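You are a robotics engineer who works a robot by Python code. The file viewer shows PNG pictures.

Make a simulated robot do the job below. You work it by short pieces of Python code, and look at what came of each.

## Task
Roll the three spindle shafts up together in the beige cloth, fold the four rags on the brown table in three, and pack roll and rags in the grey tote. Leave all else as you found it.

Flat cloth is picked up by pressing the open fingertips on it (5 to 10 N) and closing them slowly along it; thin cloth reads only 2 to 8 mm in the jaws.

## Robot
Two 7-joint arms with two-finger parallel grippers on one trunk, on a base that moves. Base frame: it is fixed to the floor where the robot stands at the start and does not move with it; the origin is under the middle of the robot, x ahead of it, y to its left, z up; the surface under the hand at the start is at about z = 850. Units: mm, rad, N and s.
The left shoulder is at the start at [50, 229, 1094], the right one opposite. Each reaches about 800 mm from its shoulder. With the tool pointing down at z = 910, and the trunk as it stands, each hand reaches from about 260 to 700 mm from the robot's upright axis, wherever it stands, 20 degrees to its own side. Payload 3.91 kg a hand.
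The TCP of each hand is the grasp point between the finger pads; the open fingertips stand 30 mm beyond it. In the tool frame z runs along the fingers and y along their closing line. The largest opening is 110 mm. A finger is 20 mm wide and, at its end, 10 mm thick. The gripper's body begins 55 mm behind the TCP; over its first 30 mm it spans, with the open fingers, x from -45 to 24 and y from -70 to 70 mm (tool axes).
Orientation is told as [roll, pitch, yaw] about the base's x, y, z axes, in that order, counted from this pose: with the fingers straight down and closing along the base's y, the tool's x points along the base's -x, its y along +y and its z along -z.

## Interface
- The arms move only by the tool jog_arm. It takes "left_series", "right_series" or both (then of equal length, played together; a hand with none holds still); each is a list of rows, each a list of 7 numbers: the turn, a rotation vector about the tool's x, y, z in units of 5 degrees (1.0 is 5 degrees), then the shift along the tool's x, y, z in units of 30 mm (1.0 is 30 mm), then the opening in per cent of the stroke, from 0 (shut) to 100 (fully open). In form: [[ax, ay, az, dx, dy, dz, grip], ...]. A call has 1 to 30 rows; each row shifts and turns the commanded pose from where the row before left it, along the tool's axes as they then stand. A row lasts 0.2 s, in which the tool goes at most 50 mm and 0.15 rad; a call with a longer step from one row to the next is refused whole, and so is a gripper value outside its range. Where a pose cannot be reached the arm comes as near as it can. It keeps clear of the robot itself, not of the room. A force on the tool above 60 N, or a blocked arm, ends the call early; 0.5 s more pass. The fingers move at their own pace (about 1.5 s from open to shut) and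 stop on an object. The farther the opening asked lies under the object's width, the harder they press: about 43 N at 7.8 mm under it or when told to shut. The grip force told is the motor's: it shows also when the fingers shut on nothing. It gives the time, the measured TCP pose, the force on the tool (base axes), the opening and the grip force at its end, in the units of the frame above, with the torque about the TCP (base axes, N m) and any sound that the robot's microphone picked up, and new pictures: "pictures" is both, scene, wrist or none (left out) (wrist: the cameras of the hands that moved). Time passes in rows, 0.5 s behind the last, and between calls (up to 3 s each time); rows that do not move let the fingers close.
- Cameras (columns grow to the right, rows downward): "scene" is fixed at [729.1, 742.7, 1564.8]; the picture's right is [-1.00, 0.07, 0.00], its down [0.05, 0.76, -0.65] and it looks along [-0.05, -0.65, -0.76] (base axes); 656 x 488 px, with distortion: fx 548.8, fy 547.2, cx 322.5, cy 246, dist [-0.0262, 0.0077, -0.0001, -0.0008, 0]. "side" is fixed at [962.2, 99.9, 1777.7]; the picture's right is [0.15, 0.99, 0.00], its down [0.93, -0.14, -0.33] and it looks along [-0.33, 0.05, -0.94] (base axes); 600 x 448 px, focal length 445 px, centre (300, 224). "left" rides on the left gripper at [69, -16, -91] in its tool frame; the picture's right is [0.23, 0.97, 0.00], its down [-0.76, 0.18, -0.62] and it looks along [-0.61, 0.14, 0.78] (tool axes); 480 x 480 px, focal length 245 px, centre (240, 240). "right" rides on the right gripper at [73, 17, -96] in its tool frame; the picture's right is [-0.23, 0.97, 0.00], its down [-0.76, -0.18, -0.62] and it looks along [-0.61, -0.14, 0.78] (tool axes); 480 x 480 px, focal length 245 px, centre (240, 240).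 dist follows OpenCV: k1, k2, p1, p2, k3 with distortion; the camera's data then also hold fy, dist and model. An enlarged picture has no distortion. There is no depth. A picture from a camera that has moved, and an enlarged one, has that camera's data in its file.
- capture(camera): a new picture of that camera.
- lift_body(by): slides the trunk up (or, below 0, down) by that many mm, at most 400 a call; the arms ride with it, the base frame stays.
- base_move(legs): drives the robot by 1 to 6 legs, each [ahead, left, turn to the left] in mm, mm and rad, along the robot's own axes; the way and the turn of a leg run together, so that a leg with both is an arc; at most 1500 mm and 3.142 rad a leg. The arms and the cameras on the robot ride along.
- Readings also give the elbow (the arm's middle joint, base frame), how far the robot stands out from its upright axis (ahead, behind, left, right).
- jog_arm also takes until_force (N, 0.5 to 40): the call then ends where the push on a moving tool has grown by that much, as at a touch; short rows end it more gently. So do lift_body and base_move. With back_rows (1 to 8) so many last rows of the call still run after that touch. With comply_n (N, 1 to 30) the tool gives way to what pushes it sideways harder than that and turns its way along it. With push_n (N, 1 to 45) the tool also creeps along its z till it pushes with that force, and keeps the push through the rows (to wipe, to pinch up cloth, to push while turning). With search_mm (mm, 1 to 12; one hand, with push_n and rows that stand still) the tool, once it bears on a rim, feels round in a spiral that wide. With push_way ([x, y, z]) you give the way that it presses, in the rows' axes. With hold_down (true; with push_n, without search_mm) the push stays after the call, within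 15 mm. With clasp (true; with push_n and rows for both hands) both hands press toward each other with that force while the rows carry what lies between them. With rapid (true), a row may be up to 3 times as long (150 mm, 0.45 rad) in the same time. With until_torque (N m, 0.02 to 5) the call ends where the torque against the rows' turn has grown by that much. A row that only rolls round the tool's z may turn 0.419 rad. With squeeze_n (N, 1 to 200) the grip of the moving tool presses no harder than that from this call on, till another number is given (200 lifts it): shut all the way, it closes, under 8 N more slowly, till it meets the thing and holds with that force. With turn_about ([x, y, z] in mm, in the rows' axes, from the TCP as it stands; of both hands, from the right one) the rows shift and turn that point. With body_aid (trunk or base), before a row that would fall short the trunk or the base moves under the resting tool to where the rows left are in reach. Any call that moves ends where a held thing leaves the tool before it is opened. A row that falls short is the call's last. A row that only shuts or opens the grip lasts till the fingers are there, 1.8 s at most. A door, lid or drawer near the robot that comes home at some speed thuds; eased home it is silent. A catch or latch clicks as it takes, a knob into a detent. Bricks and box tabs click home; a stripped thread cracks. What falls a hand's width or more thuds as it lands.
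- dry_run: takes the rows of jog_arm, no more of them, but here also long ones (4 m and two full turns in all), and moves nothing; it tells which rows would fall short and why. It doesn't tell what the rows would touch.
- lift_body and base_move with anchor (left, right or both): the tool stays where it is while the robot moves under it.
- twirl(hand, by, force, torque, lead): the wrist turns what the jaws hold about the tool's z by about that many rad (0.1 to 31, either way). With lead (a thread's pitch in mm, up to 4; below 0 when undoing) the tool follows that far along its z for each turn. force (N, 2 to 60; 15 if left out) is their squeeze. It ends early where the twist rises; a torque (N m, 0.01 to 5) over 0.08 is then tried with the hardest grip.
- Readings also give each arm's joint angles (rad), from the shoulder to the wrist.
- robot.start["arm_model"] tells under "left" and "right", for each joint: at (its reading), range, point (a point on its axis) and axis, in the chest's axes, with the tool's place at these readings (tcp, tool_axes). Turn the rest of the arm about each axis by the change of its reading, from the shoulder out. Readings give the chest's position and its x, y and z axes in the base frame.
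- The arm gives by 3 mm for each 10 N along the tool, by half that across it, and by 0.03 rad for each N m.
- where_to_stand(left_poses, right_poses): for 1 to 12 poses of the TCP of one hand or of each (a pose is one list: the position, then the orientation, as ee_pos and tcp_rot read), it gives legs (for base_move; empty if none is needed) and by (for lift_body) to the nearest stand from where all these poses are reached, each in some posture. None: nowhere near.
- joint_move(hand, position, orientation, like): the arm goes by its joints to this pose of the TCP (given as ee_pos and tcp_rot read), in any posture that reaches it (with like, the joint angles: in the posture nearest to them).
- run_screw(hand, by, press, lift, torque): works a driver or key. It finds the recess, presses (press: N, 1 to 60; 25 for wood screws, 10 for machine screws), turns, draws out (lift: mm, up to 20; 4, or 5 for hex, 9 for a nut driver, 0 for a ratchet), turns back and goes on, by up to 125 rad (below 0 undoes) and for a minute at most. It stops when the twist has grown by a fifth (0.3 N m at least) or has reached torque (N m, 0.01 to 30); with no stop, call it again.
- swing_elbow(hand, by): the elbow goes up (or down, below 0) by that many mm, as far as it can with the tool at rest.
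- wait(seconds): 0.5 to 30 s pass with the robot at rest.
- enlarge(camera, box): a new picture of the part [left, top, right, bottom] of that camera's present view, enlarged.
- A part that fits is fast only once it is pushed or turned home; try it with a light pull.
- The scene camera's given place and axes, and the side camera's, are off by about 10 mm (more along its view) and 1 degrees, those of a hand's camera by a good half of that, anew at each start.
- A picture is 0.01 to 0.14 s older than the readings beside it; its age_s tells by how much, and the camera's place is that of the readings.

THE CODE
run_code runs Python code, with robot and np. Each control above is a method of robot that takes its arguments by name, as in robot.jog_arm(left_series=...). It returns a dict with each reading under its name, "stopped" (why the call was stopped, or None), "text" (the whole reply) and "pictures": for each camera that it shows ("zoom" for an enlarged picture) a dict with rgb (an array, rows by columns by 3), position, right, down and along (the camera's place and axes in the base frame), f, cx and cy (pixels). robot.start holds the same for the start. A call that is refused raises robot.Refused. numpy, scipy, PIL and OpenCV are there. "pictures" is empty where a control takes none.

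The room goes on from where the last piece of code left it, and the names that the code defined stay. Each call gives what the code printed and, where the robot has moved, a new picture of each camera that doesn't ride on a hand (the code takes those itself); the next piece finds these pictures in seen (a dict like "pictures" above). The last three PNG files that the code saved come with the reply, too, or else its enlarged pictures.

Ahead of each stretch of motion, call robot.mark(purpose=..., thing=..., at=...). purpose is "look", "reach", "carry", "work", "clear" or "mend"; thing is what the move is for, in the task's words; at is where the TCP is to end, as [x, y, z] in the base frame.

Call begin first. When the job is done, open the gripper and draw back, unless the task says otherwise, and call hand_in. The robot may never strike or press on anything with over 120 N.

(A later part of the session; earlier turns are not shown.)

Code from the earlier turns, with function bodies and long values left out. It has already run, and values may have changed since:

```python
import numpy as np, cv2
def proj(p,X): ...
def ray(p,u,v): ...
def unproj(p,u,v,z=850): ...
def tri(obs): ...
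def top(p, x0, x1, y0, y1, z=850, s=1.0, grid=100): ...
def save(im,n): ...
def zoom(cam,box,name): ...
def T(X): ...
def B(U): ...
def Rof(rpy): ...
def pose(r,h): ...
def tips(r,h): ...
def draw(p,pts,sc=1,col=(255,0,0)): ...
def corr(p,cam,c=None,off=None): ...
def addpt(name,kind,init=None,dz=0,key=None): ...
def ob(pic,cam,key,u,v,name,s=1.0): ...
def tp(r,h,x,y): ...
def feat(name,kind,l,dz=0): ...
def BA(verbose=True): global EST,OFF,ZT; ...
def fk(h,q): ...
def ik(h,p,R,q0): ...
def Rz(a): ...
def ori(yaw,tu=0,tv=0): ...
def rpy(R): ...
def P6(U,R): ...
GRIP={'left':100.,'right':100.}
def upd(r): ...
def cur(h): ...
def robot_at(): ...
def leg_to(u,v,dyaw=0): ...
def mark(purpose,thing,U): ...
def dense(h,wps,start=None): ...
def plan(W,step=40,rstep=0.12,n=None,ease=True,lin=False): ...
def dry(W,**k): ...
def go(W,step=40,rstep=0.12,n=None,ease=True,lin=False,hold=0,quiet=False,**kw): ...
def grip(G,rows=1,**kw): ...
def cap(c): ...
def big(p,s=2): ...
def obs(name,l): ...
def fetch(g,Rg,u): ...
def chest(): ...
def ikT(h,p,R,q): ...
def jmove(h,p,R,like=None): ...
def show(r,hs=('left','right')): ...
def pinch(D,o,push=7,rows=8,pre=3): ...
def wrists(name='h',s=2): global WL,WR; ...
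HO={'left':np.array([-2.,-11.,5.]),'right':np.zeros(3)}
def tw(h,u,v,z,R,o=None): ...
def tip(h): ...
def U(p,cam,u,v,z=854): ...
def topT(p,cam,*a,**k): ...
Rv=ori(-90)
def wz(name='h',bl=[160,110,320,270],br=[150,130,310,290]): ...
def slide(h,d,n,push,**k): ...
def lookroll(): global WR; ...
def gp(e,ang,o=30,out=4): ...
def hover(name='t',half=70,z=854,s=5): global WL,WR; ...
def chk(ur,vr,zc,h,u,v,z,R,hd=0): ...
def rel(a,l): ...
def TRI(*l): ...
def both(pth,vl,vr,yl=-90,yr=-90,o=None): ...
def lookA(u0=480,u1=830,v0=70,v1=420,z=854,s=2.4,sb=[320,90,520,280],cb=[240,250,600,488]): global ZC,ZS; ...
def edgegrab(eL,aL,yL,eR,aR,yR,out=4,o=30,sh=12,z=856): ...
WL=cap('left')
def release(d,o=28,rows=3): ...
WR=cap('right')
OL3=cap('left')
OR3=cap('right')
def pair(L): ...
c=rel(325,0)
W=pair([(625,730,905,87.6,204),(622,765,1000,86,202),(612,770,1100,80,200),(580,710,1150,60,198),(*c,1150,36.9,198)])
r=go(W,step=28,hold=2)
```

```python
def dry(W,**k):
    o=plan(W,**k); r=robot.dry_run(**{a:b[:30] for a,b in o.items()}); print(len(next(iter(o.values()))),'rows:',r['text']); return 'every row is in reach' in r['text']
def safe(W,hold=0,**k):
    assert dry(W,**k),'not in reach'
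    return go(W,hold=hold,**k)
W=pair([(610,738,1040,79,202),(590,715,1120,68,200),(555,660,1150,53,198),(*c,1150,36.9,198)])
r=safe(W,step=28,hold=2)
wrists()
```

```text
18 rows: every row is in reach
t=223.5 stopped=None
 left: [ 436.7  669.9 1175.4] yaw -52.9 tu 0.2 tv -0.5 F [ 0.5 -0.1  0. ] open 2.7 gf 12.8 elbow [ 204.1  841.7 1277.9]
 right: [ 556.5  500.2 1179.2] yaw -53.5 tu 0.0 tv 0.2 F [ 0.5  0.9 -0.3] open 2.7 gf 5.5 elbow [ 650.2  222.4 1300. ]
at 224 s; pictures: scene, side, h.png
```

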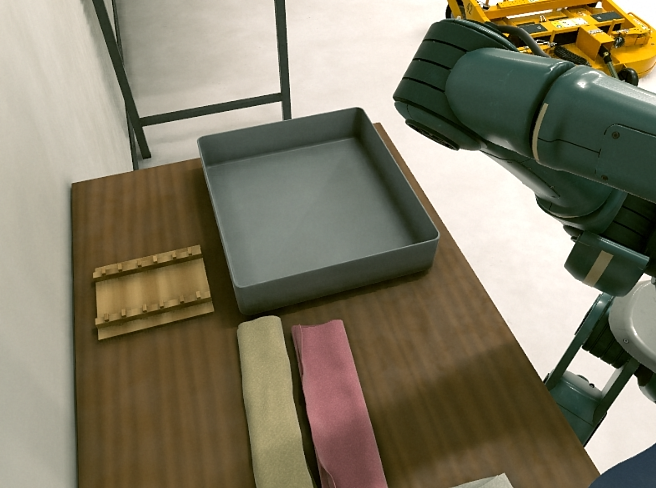

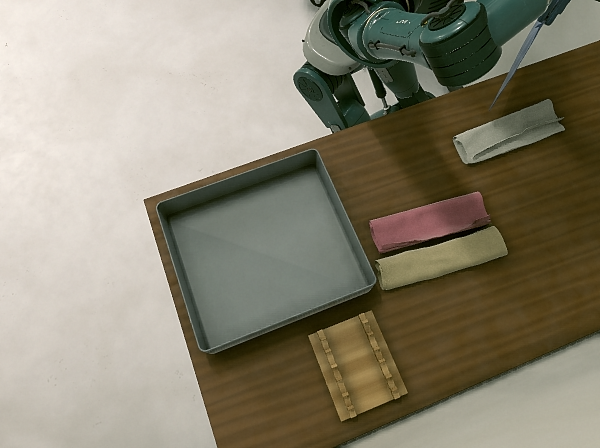

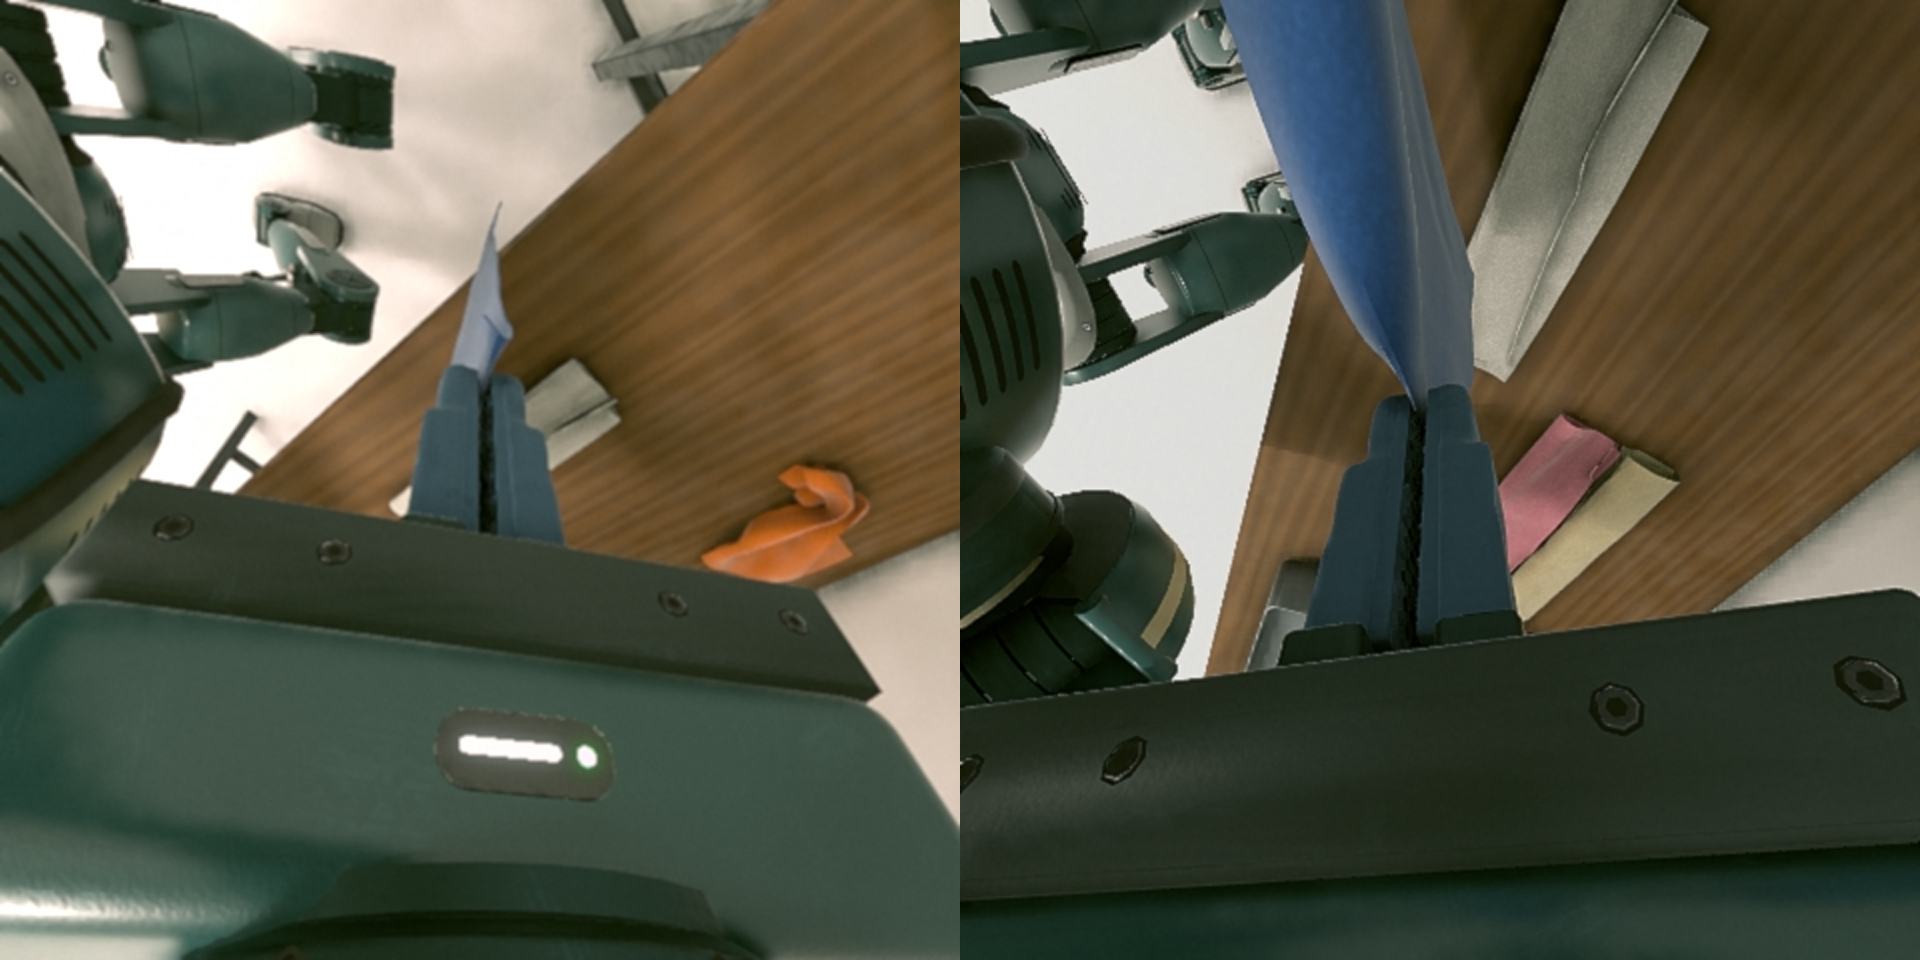

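```python
OL5=robot.enlarge(camera='left',box=[340,210,450,320])['pictures']['zoom']; save(big(OL5),'o')
mark('carry','blue rag',[490,145,1180])
r=upd(robot.base_move(legs=[leg_to(163,243,0)])); show(r); print(robot_at())
a=zoom('scene',[360,130,656,488],'z'); b=zoom('side',[300,0,520,170],'zz')
print(tip('left'),tip('right'))
```

```text
t=227.5 stopped=None
 left: [ 493.3  352.6 1175.5] yaw -89.6 tu 0.0 tv -0.2 F [ 0.3 -0.3  0. ] open 2.7 gf 12.2 elbow [ 410.4  629.5 1278.8]
 right: [ 487.5  145.9 1179.3] yaw -90.2 tu 0.2 tv 0.2 F [ 0.9  0.3 -0.3] open 2.7 gf 4.9 elbow [ 396.3 -132.5 1299.9] 
(array([164.9, 243.5]), np.float64(0.02073350849585308))
z (489, 656, 3) 737.7 196.4 157.9
zz (448, 600, 3) 1172.2 10.1 590.3
[ 494.3  341.4 1150.5] [ 487.5  146.  1149.3]
at 228 s; pictures: scene, side, o.png, z.png, zz.png
```

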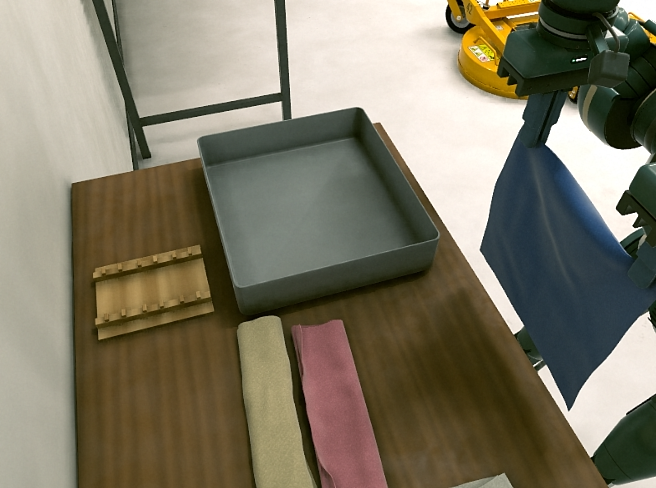

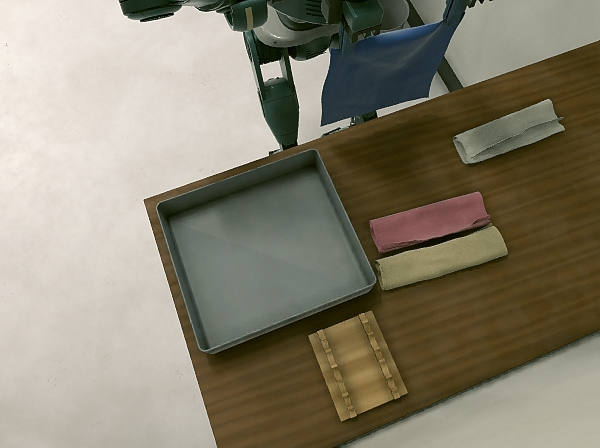

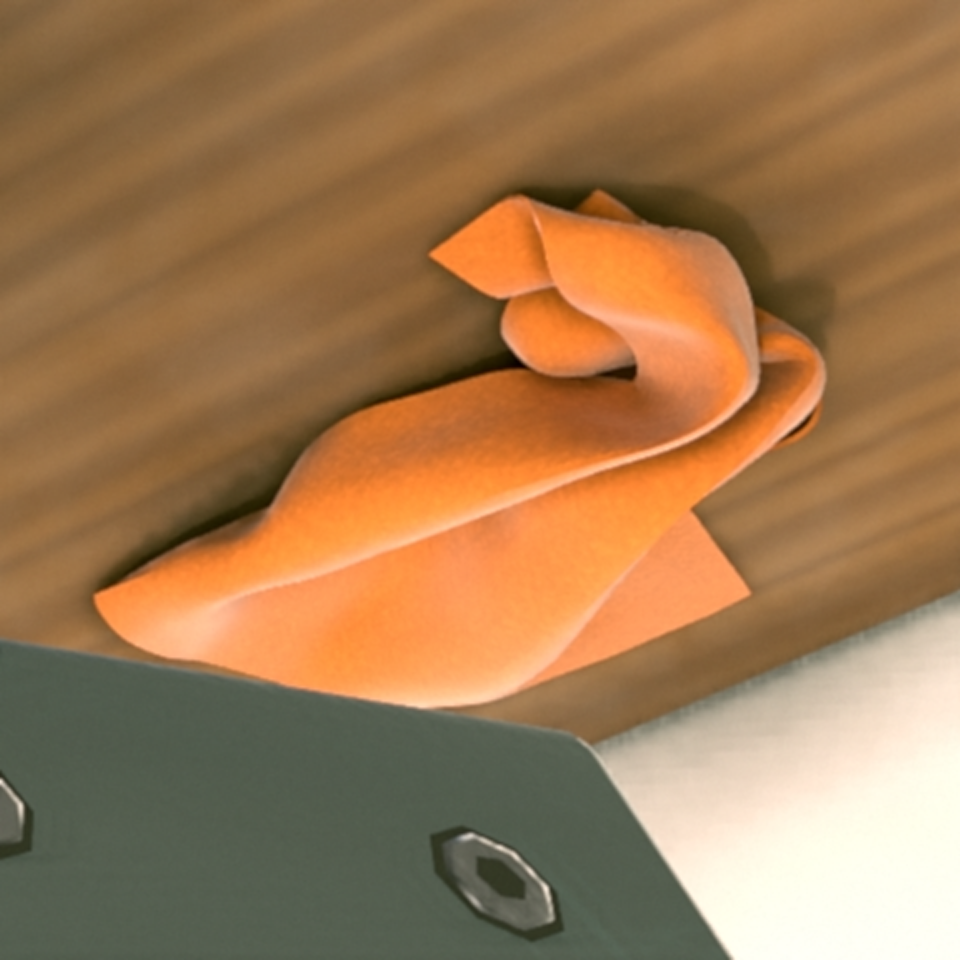

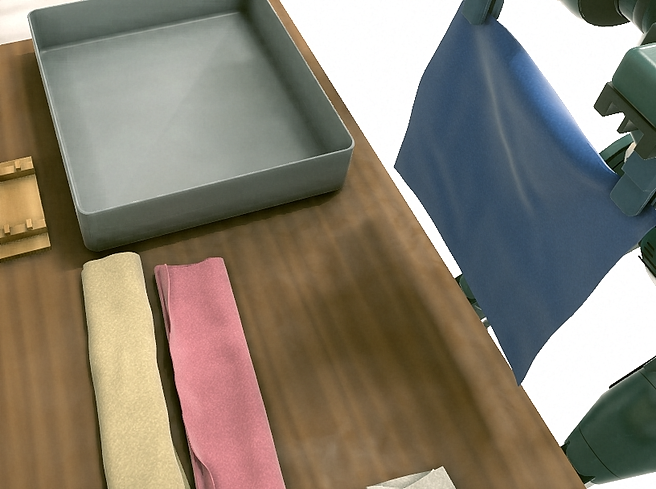

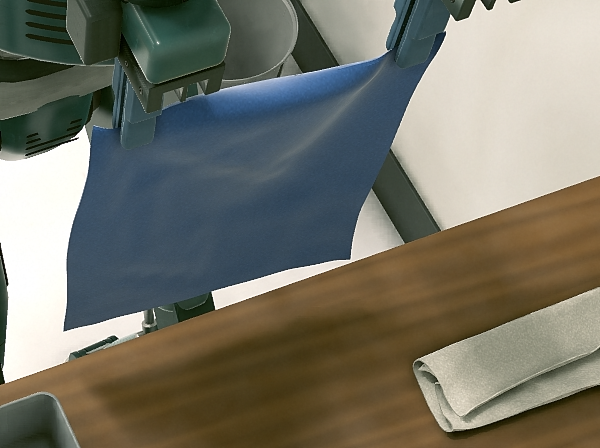

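```python
print(robot_at(), tip('left'), tip('right'), GRIP)
s=cap('scene'); d=cap('side')
save(s['rgb'],'a.png'); save(d['rgb'],'b.png')
```

```text
(array([164.9, 243.5]), np.float64(0.02073350849585308)) [ 494.3  341.4 1150.5] [ 487.5  146.  1149.3] {'left': 0.0, 'right': 0.0}
at 228 s; pictures: a.png.png, b.png.png
```

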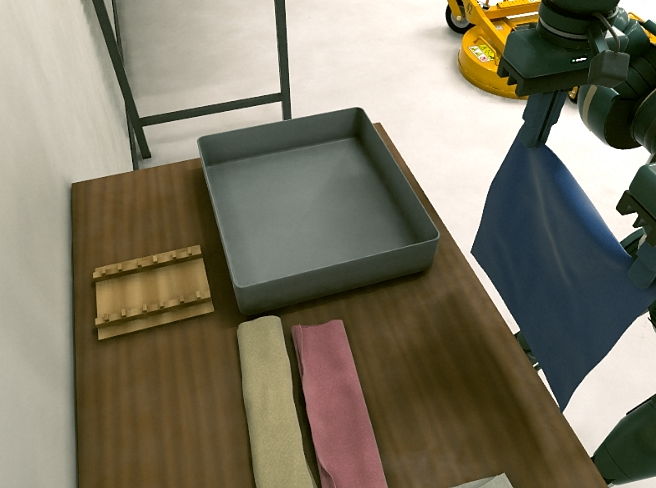

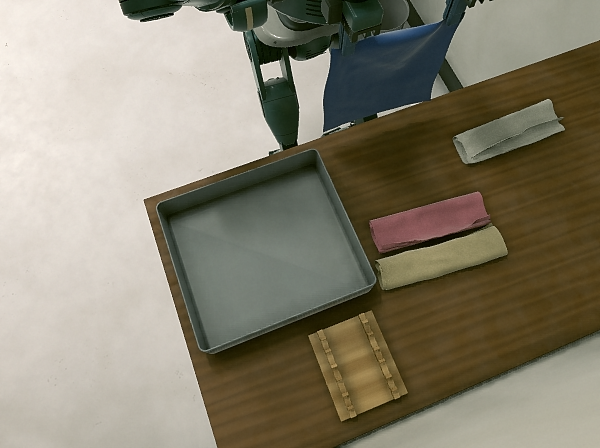

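```python
print(TRI((s,'scene',471,250),(d,'side',324,133)))
print(TRI((s,'scene',561,413),(d,'side',430,99)))
print(HO)
a=robot.enlarge(camera='scene',box=[420,110,656,430])['pictures']['zoom']; b=robot.enlarge(camera='side',box=[300,0,500,150])['pictures']['zoom']
save(a['rgb'],'a'); save(b['rgb'],'b')
```

```text
(array([500.5, 111.9, 921.9]), [array([-1.3,  0.7]), array([-0.3, -1. ])])
(array([505.9, 372.2, 910.8]), [array([ 1.4, -0.6]), array([0.2, 0.8])])
{'left': array([  1., -11.,   5.]), 'right': array([0., 0., 0.])}
at 228 s; pictures: a.png, b.png
```

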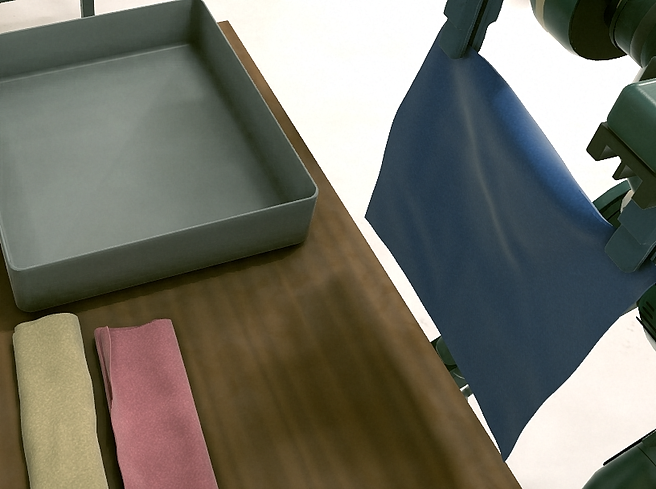

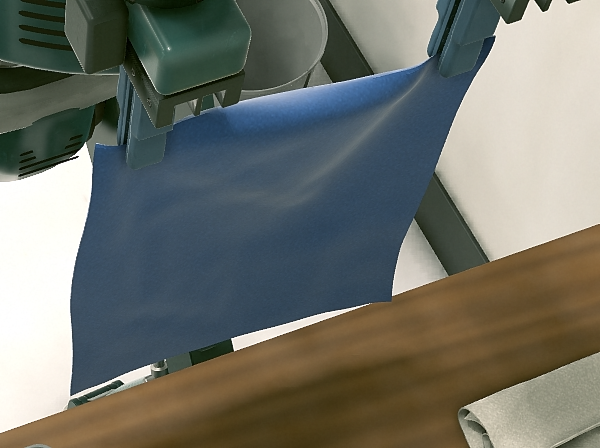

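```python
mark('work','blue rag: lay it flat on the table',[680,243,950])
W=pair([(474,243.5,1105,0,199),(488,243.5,1080,0,201),(530,243.5,1060,0,202),(607,243.5,992,0,202),(678,243.5,924,0,202)])
r=safe(W,step=22,hold=1)
print(tip('left'),tip('right'))
lookA(u0=460,u1=810)
```

```text
19 rows: every row is in reach
t=233.6 stopped=None
 left: [677.4 355.6 949.2] yaw -89.9 tu -0.1 tv -0.1 F [ 0.2 -0.4  0.1] open 2.7 gf 11.9 elbow [ 491.7  591.1 1166.9]
 right: [678.3 143.1 954.4] yaw -90.3 tu 0.0 tv 0.3 F [ 0.7  0.3 -0.1] open 2.7 gf 5.6 elbow [ 492.4  -90.  1186. ] 
[678.4 344.6 924.2] [678.3 143.2 924.4]
at 234 s; pictures: scene, side, t.png
```

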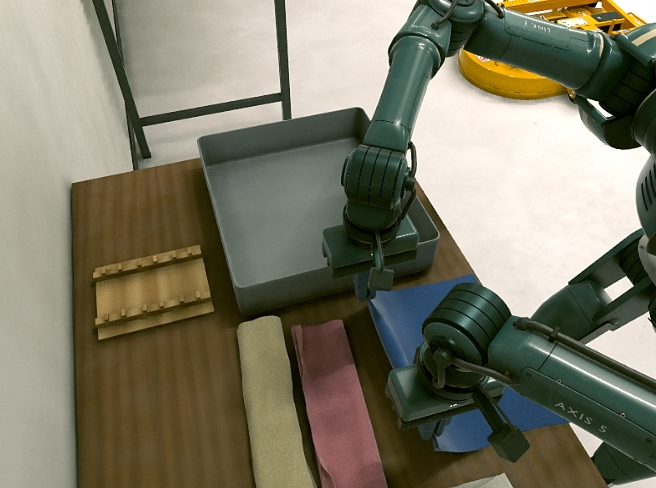

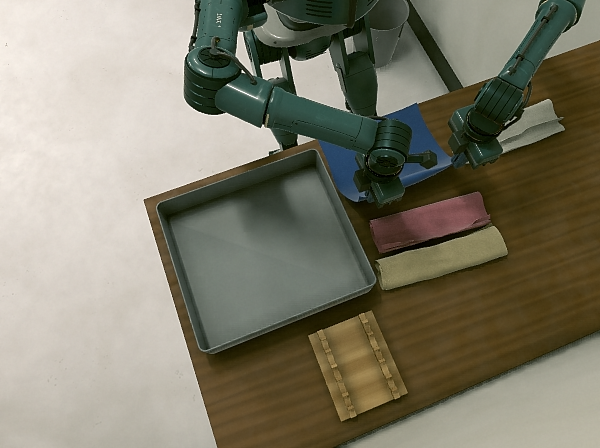

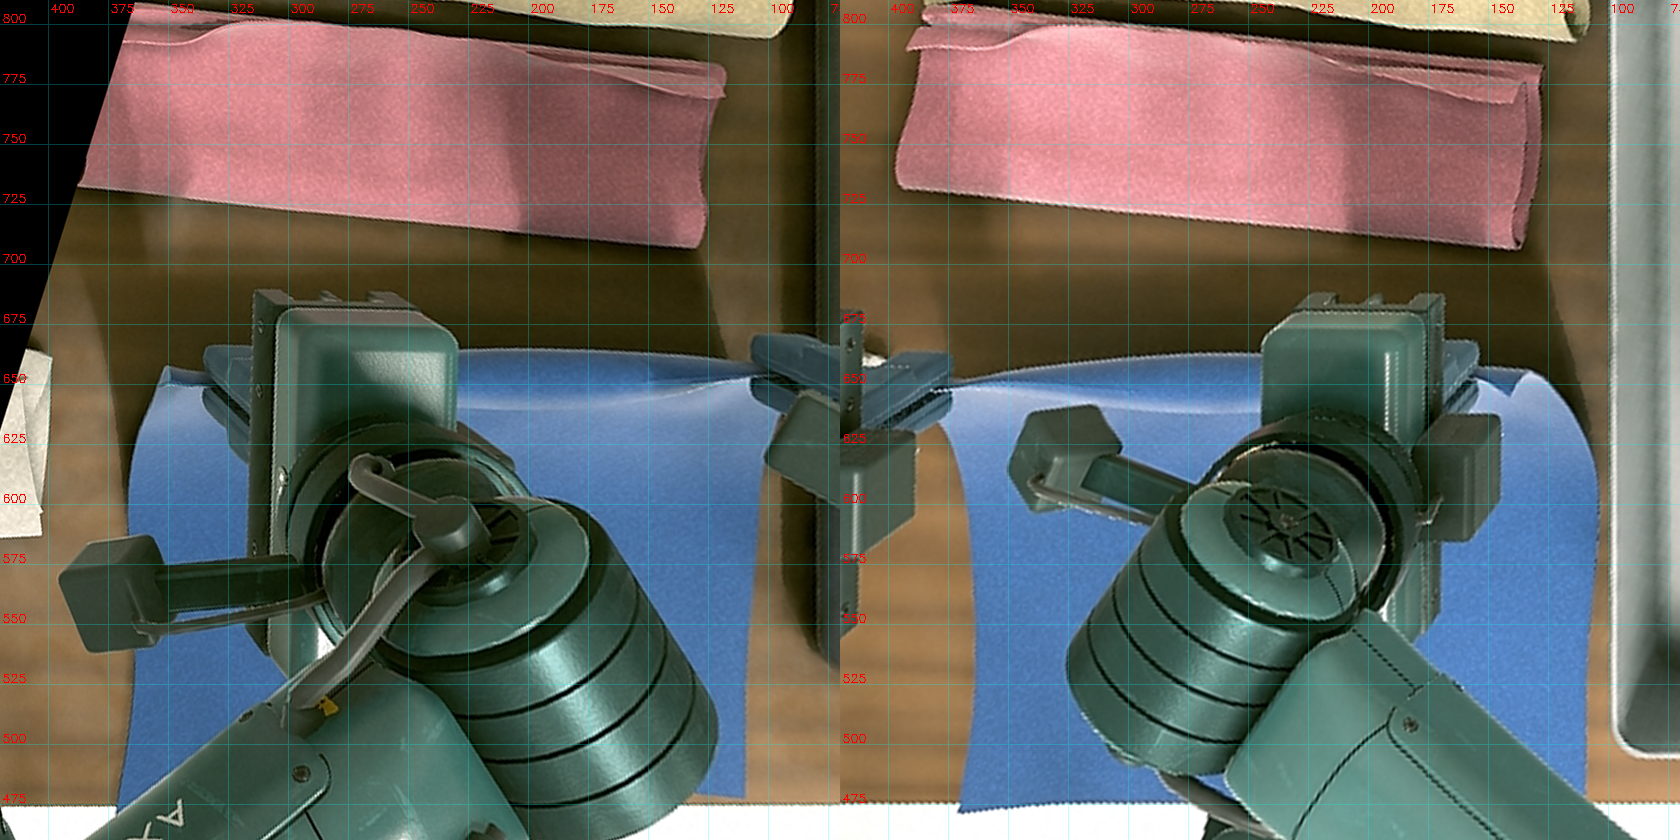

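```python
W={'left':[tw('left',710,344.5,914,Rv)],'right':[tw('right',702,143,914,Rv)]}
r=safe(W,step=14,hold=0)
print(tip('left'),tip('right'))
lookA(u0=460,u1=810)
```

```text
5 rows: every row is in reach
t=234.8 stopped=None
 left: [709.  356.  938.6] yaw -90.3 tu 0.4 tv 0.3 F [ 0.2 -0.3  0.2] open 2.7 gf 12.6 elbow [ 501.8  572.1 1155.9]
 right: [701.4 143.2 944.5] yaw -89.9 tu -0.2 tv -0.2 F [ 0.7  0.2 -0.1] open 2.7 gf 5.3 elbow [ 499.9  -75.4 1176.1] 
[710.2 345.1 913.6] [701.3 143.2 914.5]
at 235 s; pictures: scene, side, t.png
```

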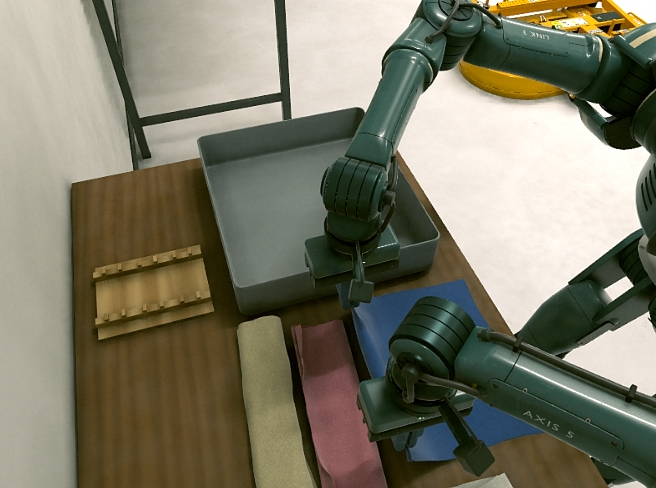

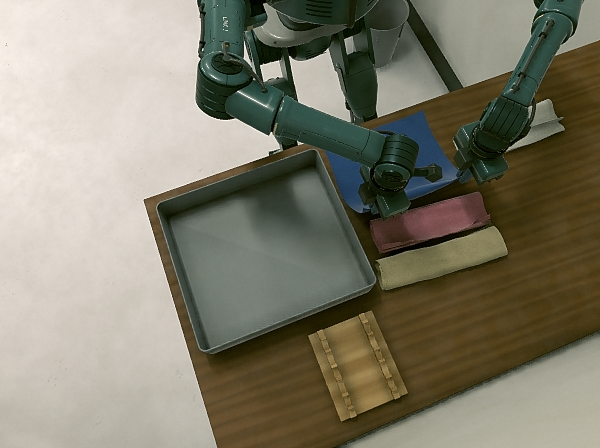

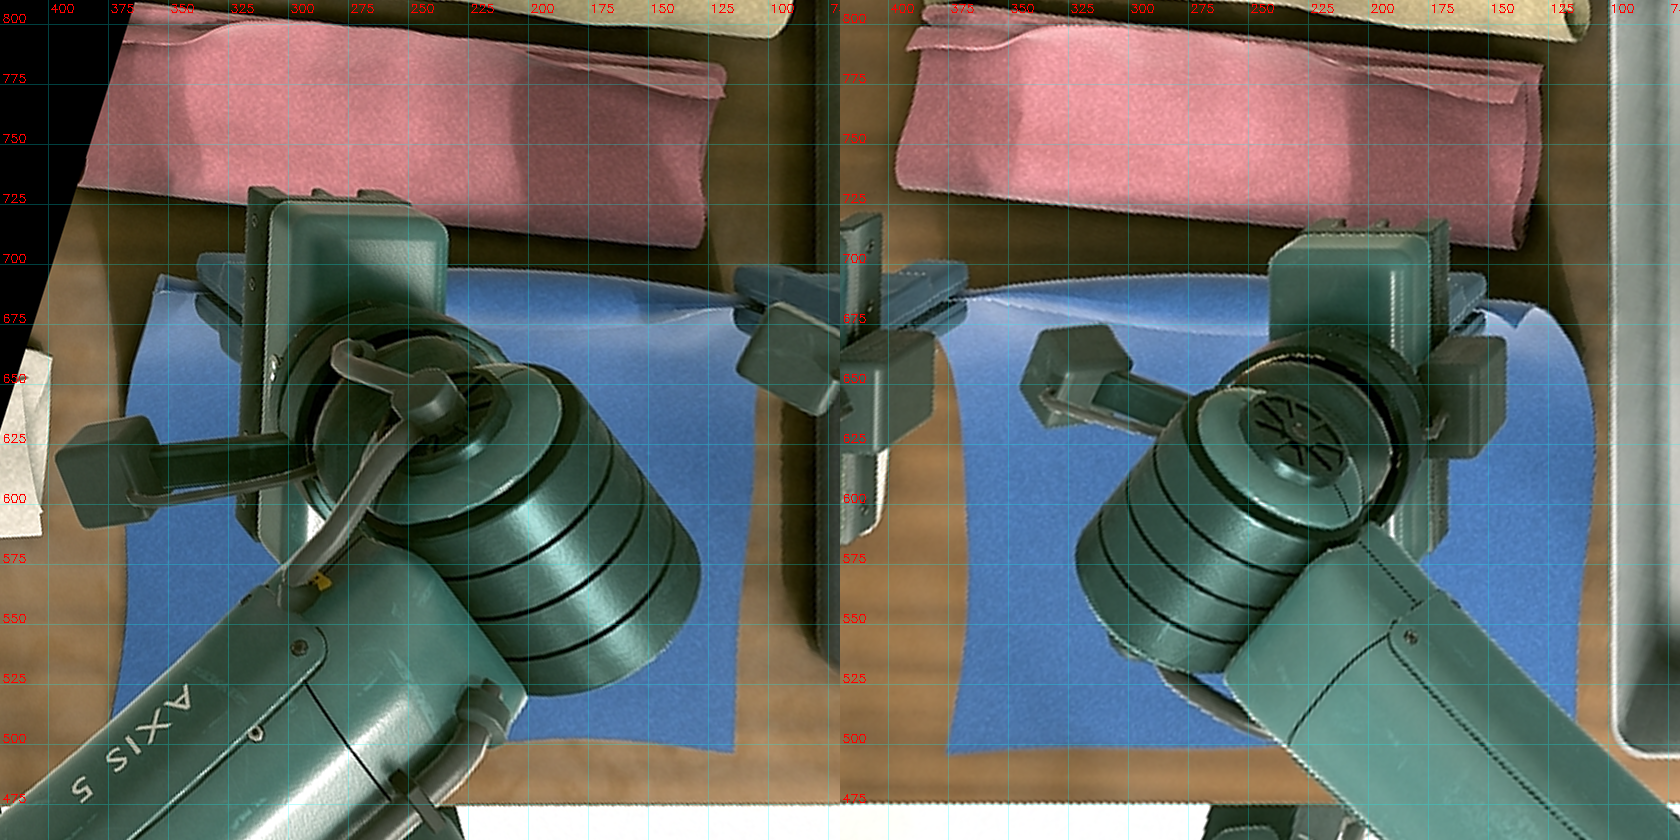

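```python
mark('work','blue rag: fold the first third over',[600,243,890])
pth=[(690,917,8),(668,919,18),(640,908,30),(616,886,39),(603,868,42)]
W={'left':[tw('left',u,344.5,z,ori(-90,t)) for u,z,t in pth],'right':[tw('right',u+dd,143,z,ori(-90,t)) for (u,z,t),dd in zip(pth,(-3,1,4,7,8))]}
r=safe(W,step=14,rstep=0.09,hold=1)
print(tip('left'),tip('right'))
lookA(u0=460,u1=810)
```

```text
14 rows: every row is in reach
t=238.1 stopped=None
 left: [581.2 355.1 886. ] yaw -89.9 tu 41.5 tv -0.0 F [ 0.4 -0.4 -0.7] open 2.7 gf 12.3 elbow [ 476.   629.5 1149. ]
 right: [591.3 142.2 889.5] yaw -89.8 tu 42.2 tv -0.1 F [-0.5  0.5 -0.5] open 2.7 gf 5.1 elbow [ 481.7 -114.1 1184.9] 
[602.1 344.1 868.5] [611.5 142.1 867.3]
at 238 s; pictures: scene, side, t.png
```

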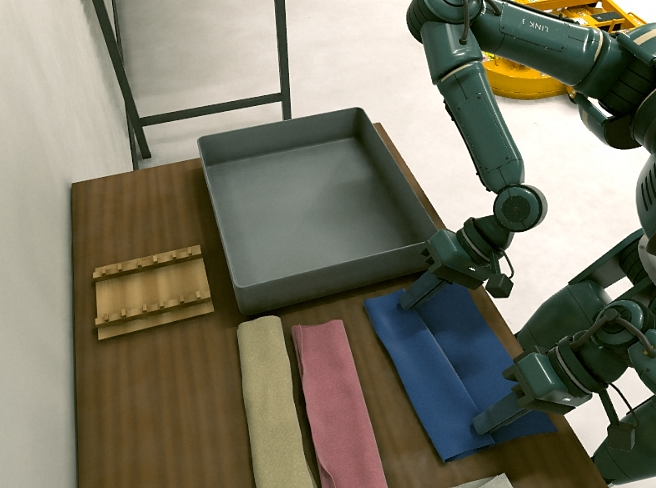

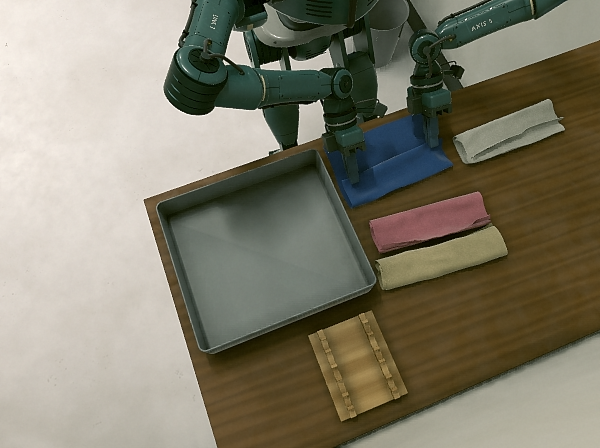

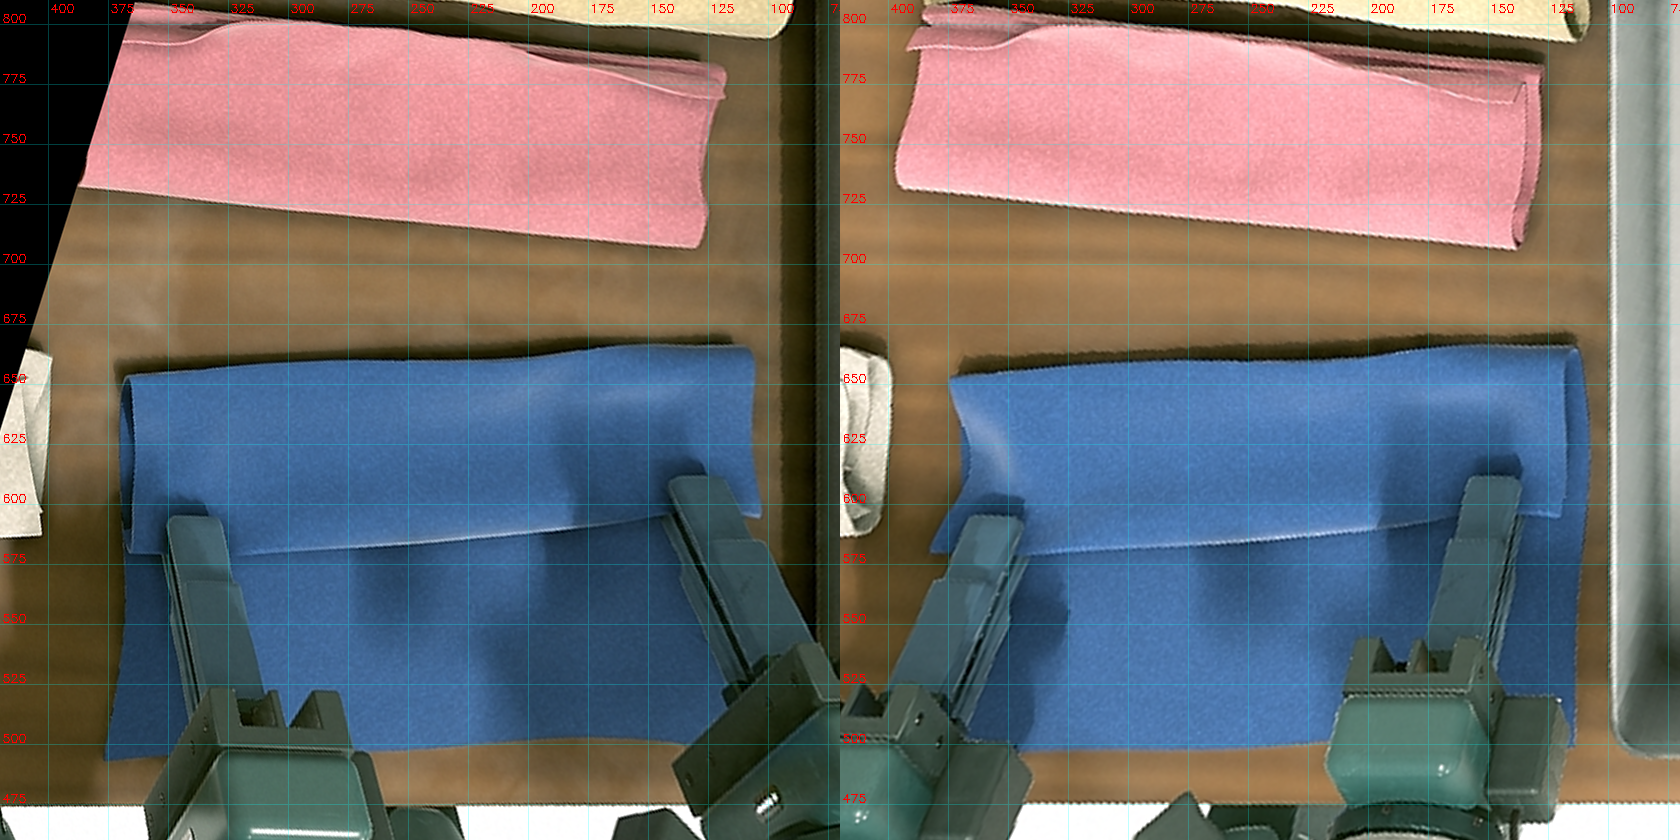

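```python
go({'left':[tw('left',605,344.5,868,ori(-90,42))],'right':[tw('right',601,143,867,ori(-90,42))]},n=2,ease=False,quiet=True)
mark('clear','blue rag: let go of the first flap',[560,243,915])
release(1,o=30)
mark('reach','blue rag: near edge',[508,243,915])
W={'left':[tw('left',583,344.5,883,ori(-90,42),30),tw('left',548,347,897,ori(-90,22),31),tw('left',508,350,888,ori(-90,0),31)],
   'right':[tw('right',579,143,882,ori(-90,42),30),tw('right',546,141,897,ori(-90,22),31),tw('right',508,139,888,ori(-90,0),31)]}
r=safe(W,step=22,rstep=0.11,hold=1)
lookA(u0=460,u1=810); hover('h')
```

```text
t=240.0 stopped=None
 left: [591.9 355.8 893.4] yaw -90.0 tu 42.1 tv 0.1 F [-0.  -0.1 -0.9] open 30.0 gf 0.0 elbow [ 474.4  631.  1153.7]
 right: [589.  143.3 896.5] yaw -89.8 tu 42.3 tv 0.2 F [-0.4  0.6 -0.6] open 30.0 gf 0.1 elbow [ 479.4 -114.7 1192.1] 
11 rows: every row is in reach
t=242.7 stopped=None
 left: [506.8 360.5 912.4] yaw -90.1 tu 0.1 tv 0.1 F [ 0.4 -0.6  0.2] open 30.0 gf 0.1 elbow [ 458.2  650.  1167.1]
 right: [507.9 139.1 918.5] yaw -90.0 tu -0.2 tv 0.2 F [0.8 0.3 0. ] open 30.0 gf 0.0 elbow [ 460.4 -144.1 1198.9] 
left tip [507.9 349.6 887.4]
right tip [507.8 139.2 888.5]
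at 243 s; pictures: scene, side, t.png, h.png
```

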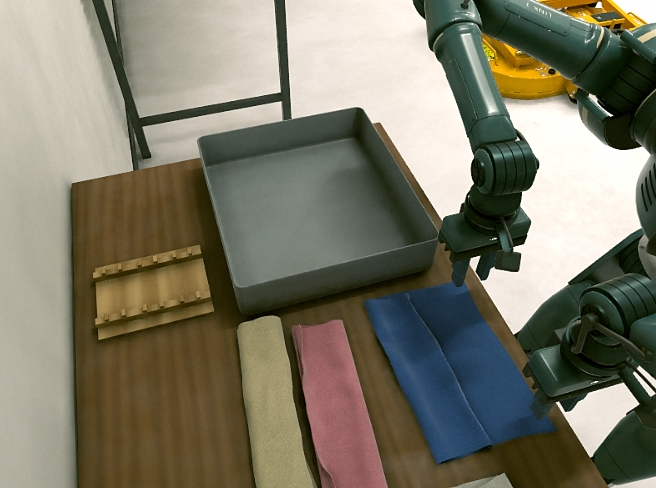

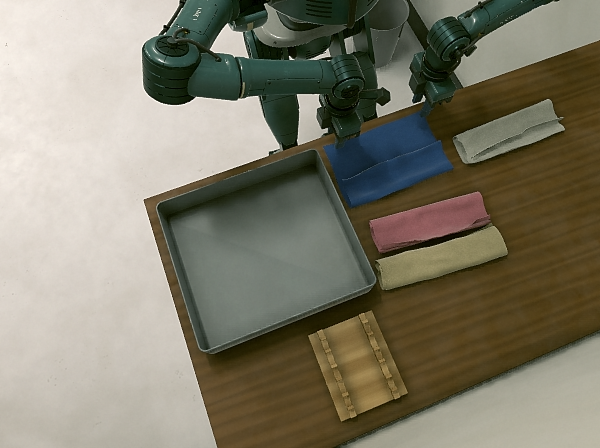

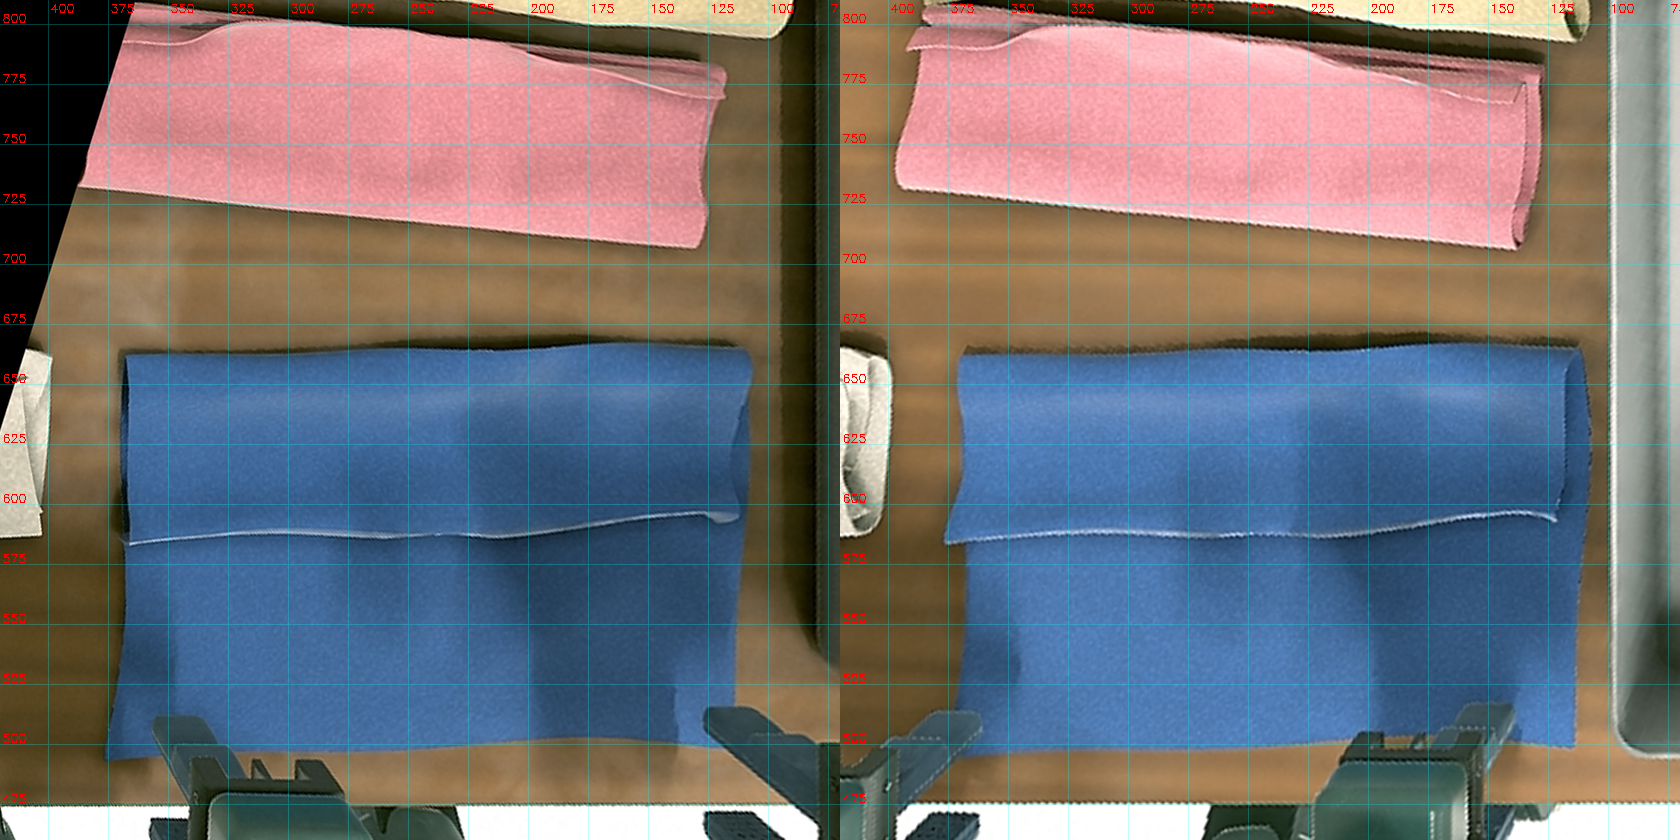

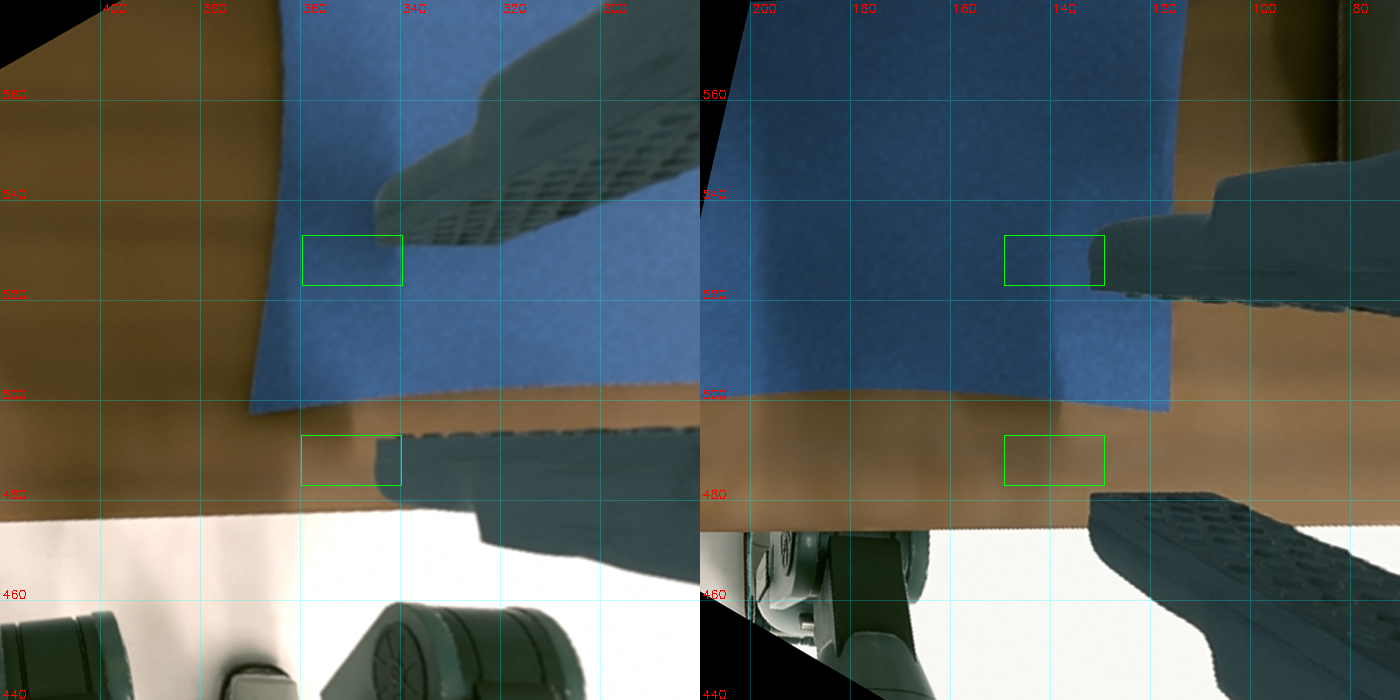

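```python
r=edgegrab((499.5,345),180,-90,(500.2,141),180,-90,o=31,sh=11)
print(tip('left'),tip('right')); wz()
```

```text
t=246.7 stopped=None
 left: [520.4 355.7 881.4] yaw -90.0 tu -0.1 tv 0.1 F [-1.  -1.   4.8] open 3.0 gf 6.6 elbow [ 469.3  640.2 1152.2]
 right: [522.4 141.4 883.2] yaw -90.3 tu -0.1 tv -0.2 F [-1.4  0.4  8.1] open 2.2 gf 42.7 elbow [ 473.9 -134.8 1178.9] 
[521.3 344.8 856.4] [522.4 141.3 853.2]
at 247 s; pictures: scene, side, h.png
```

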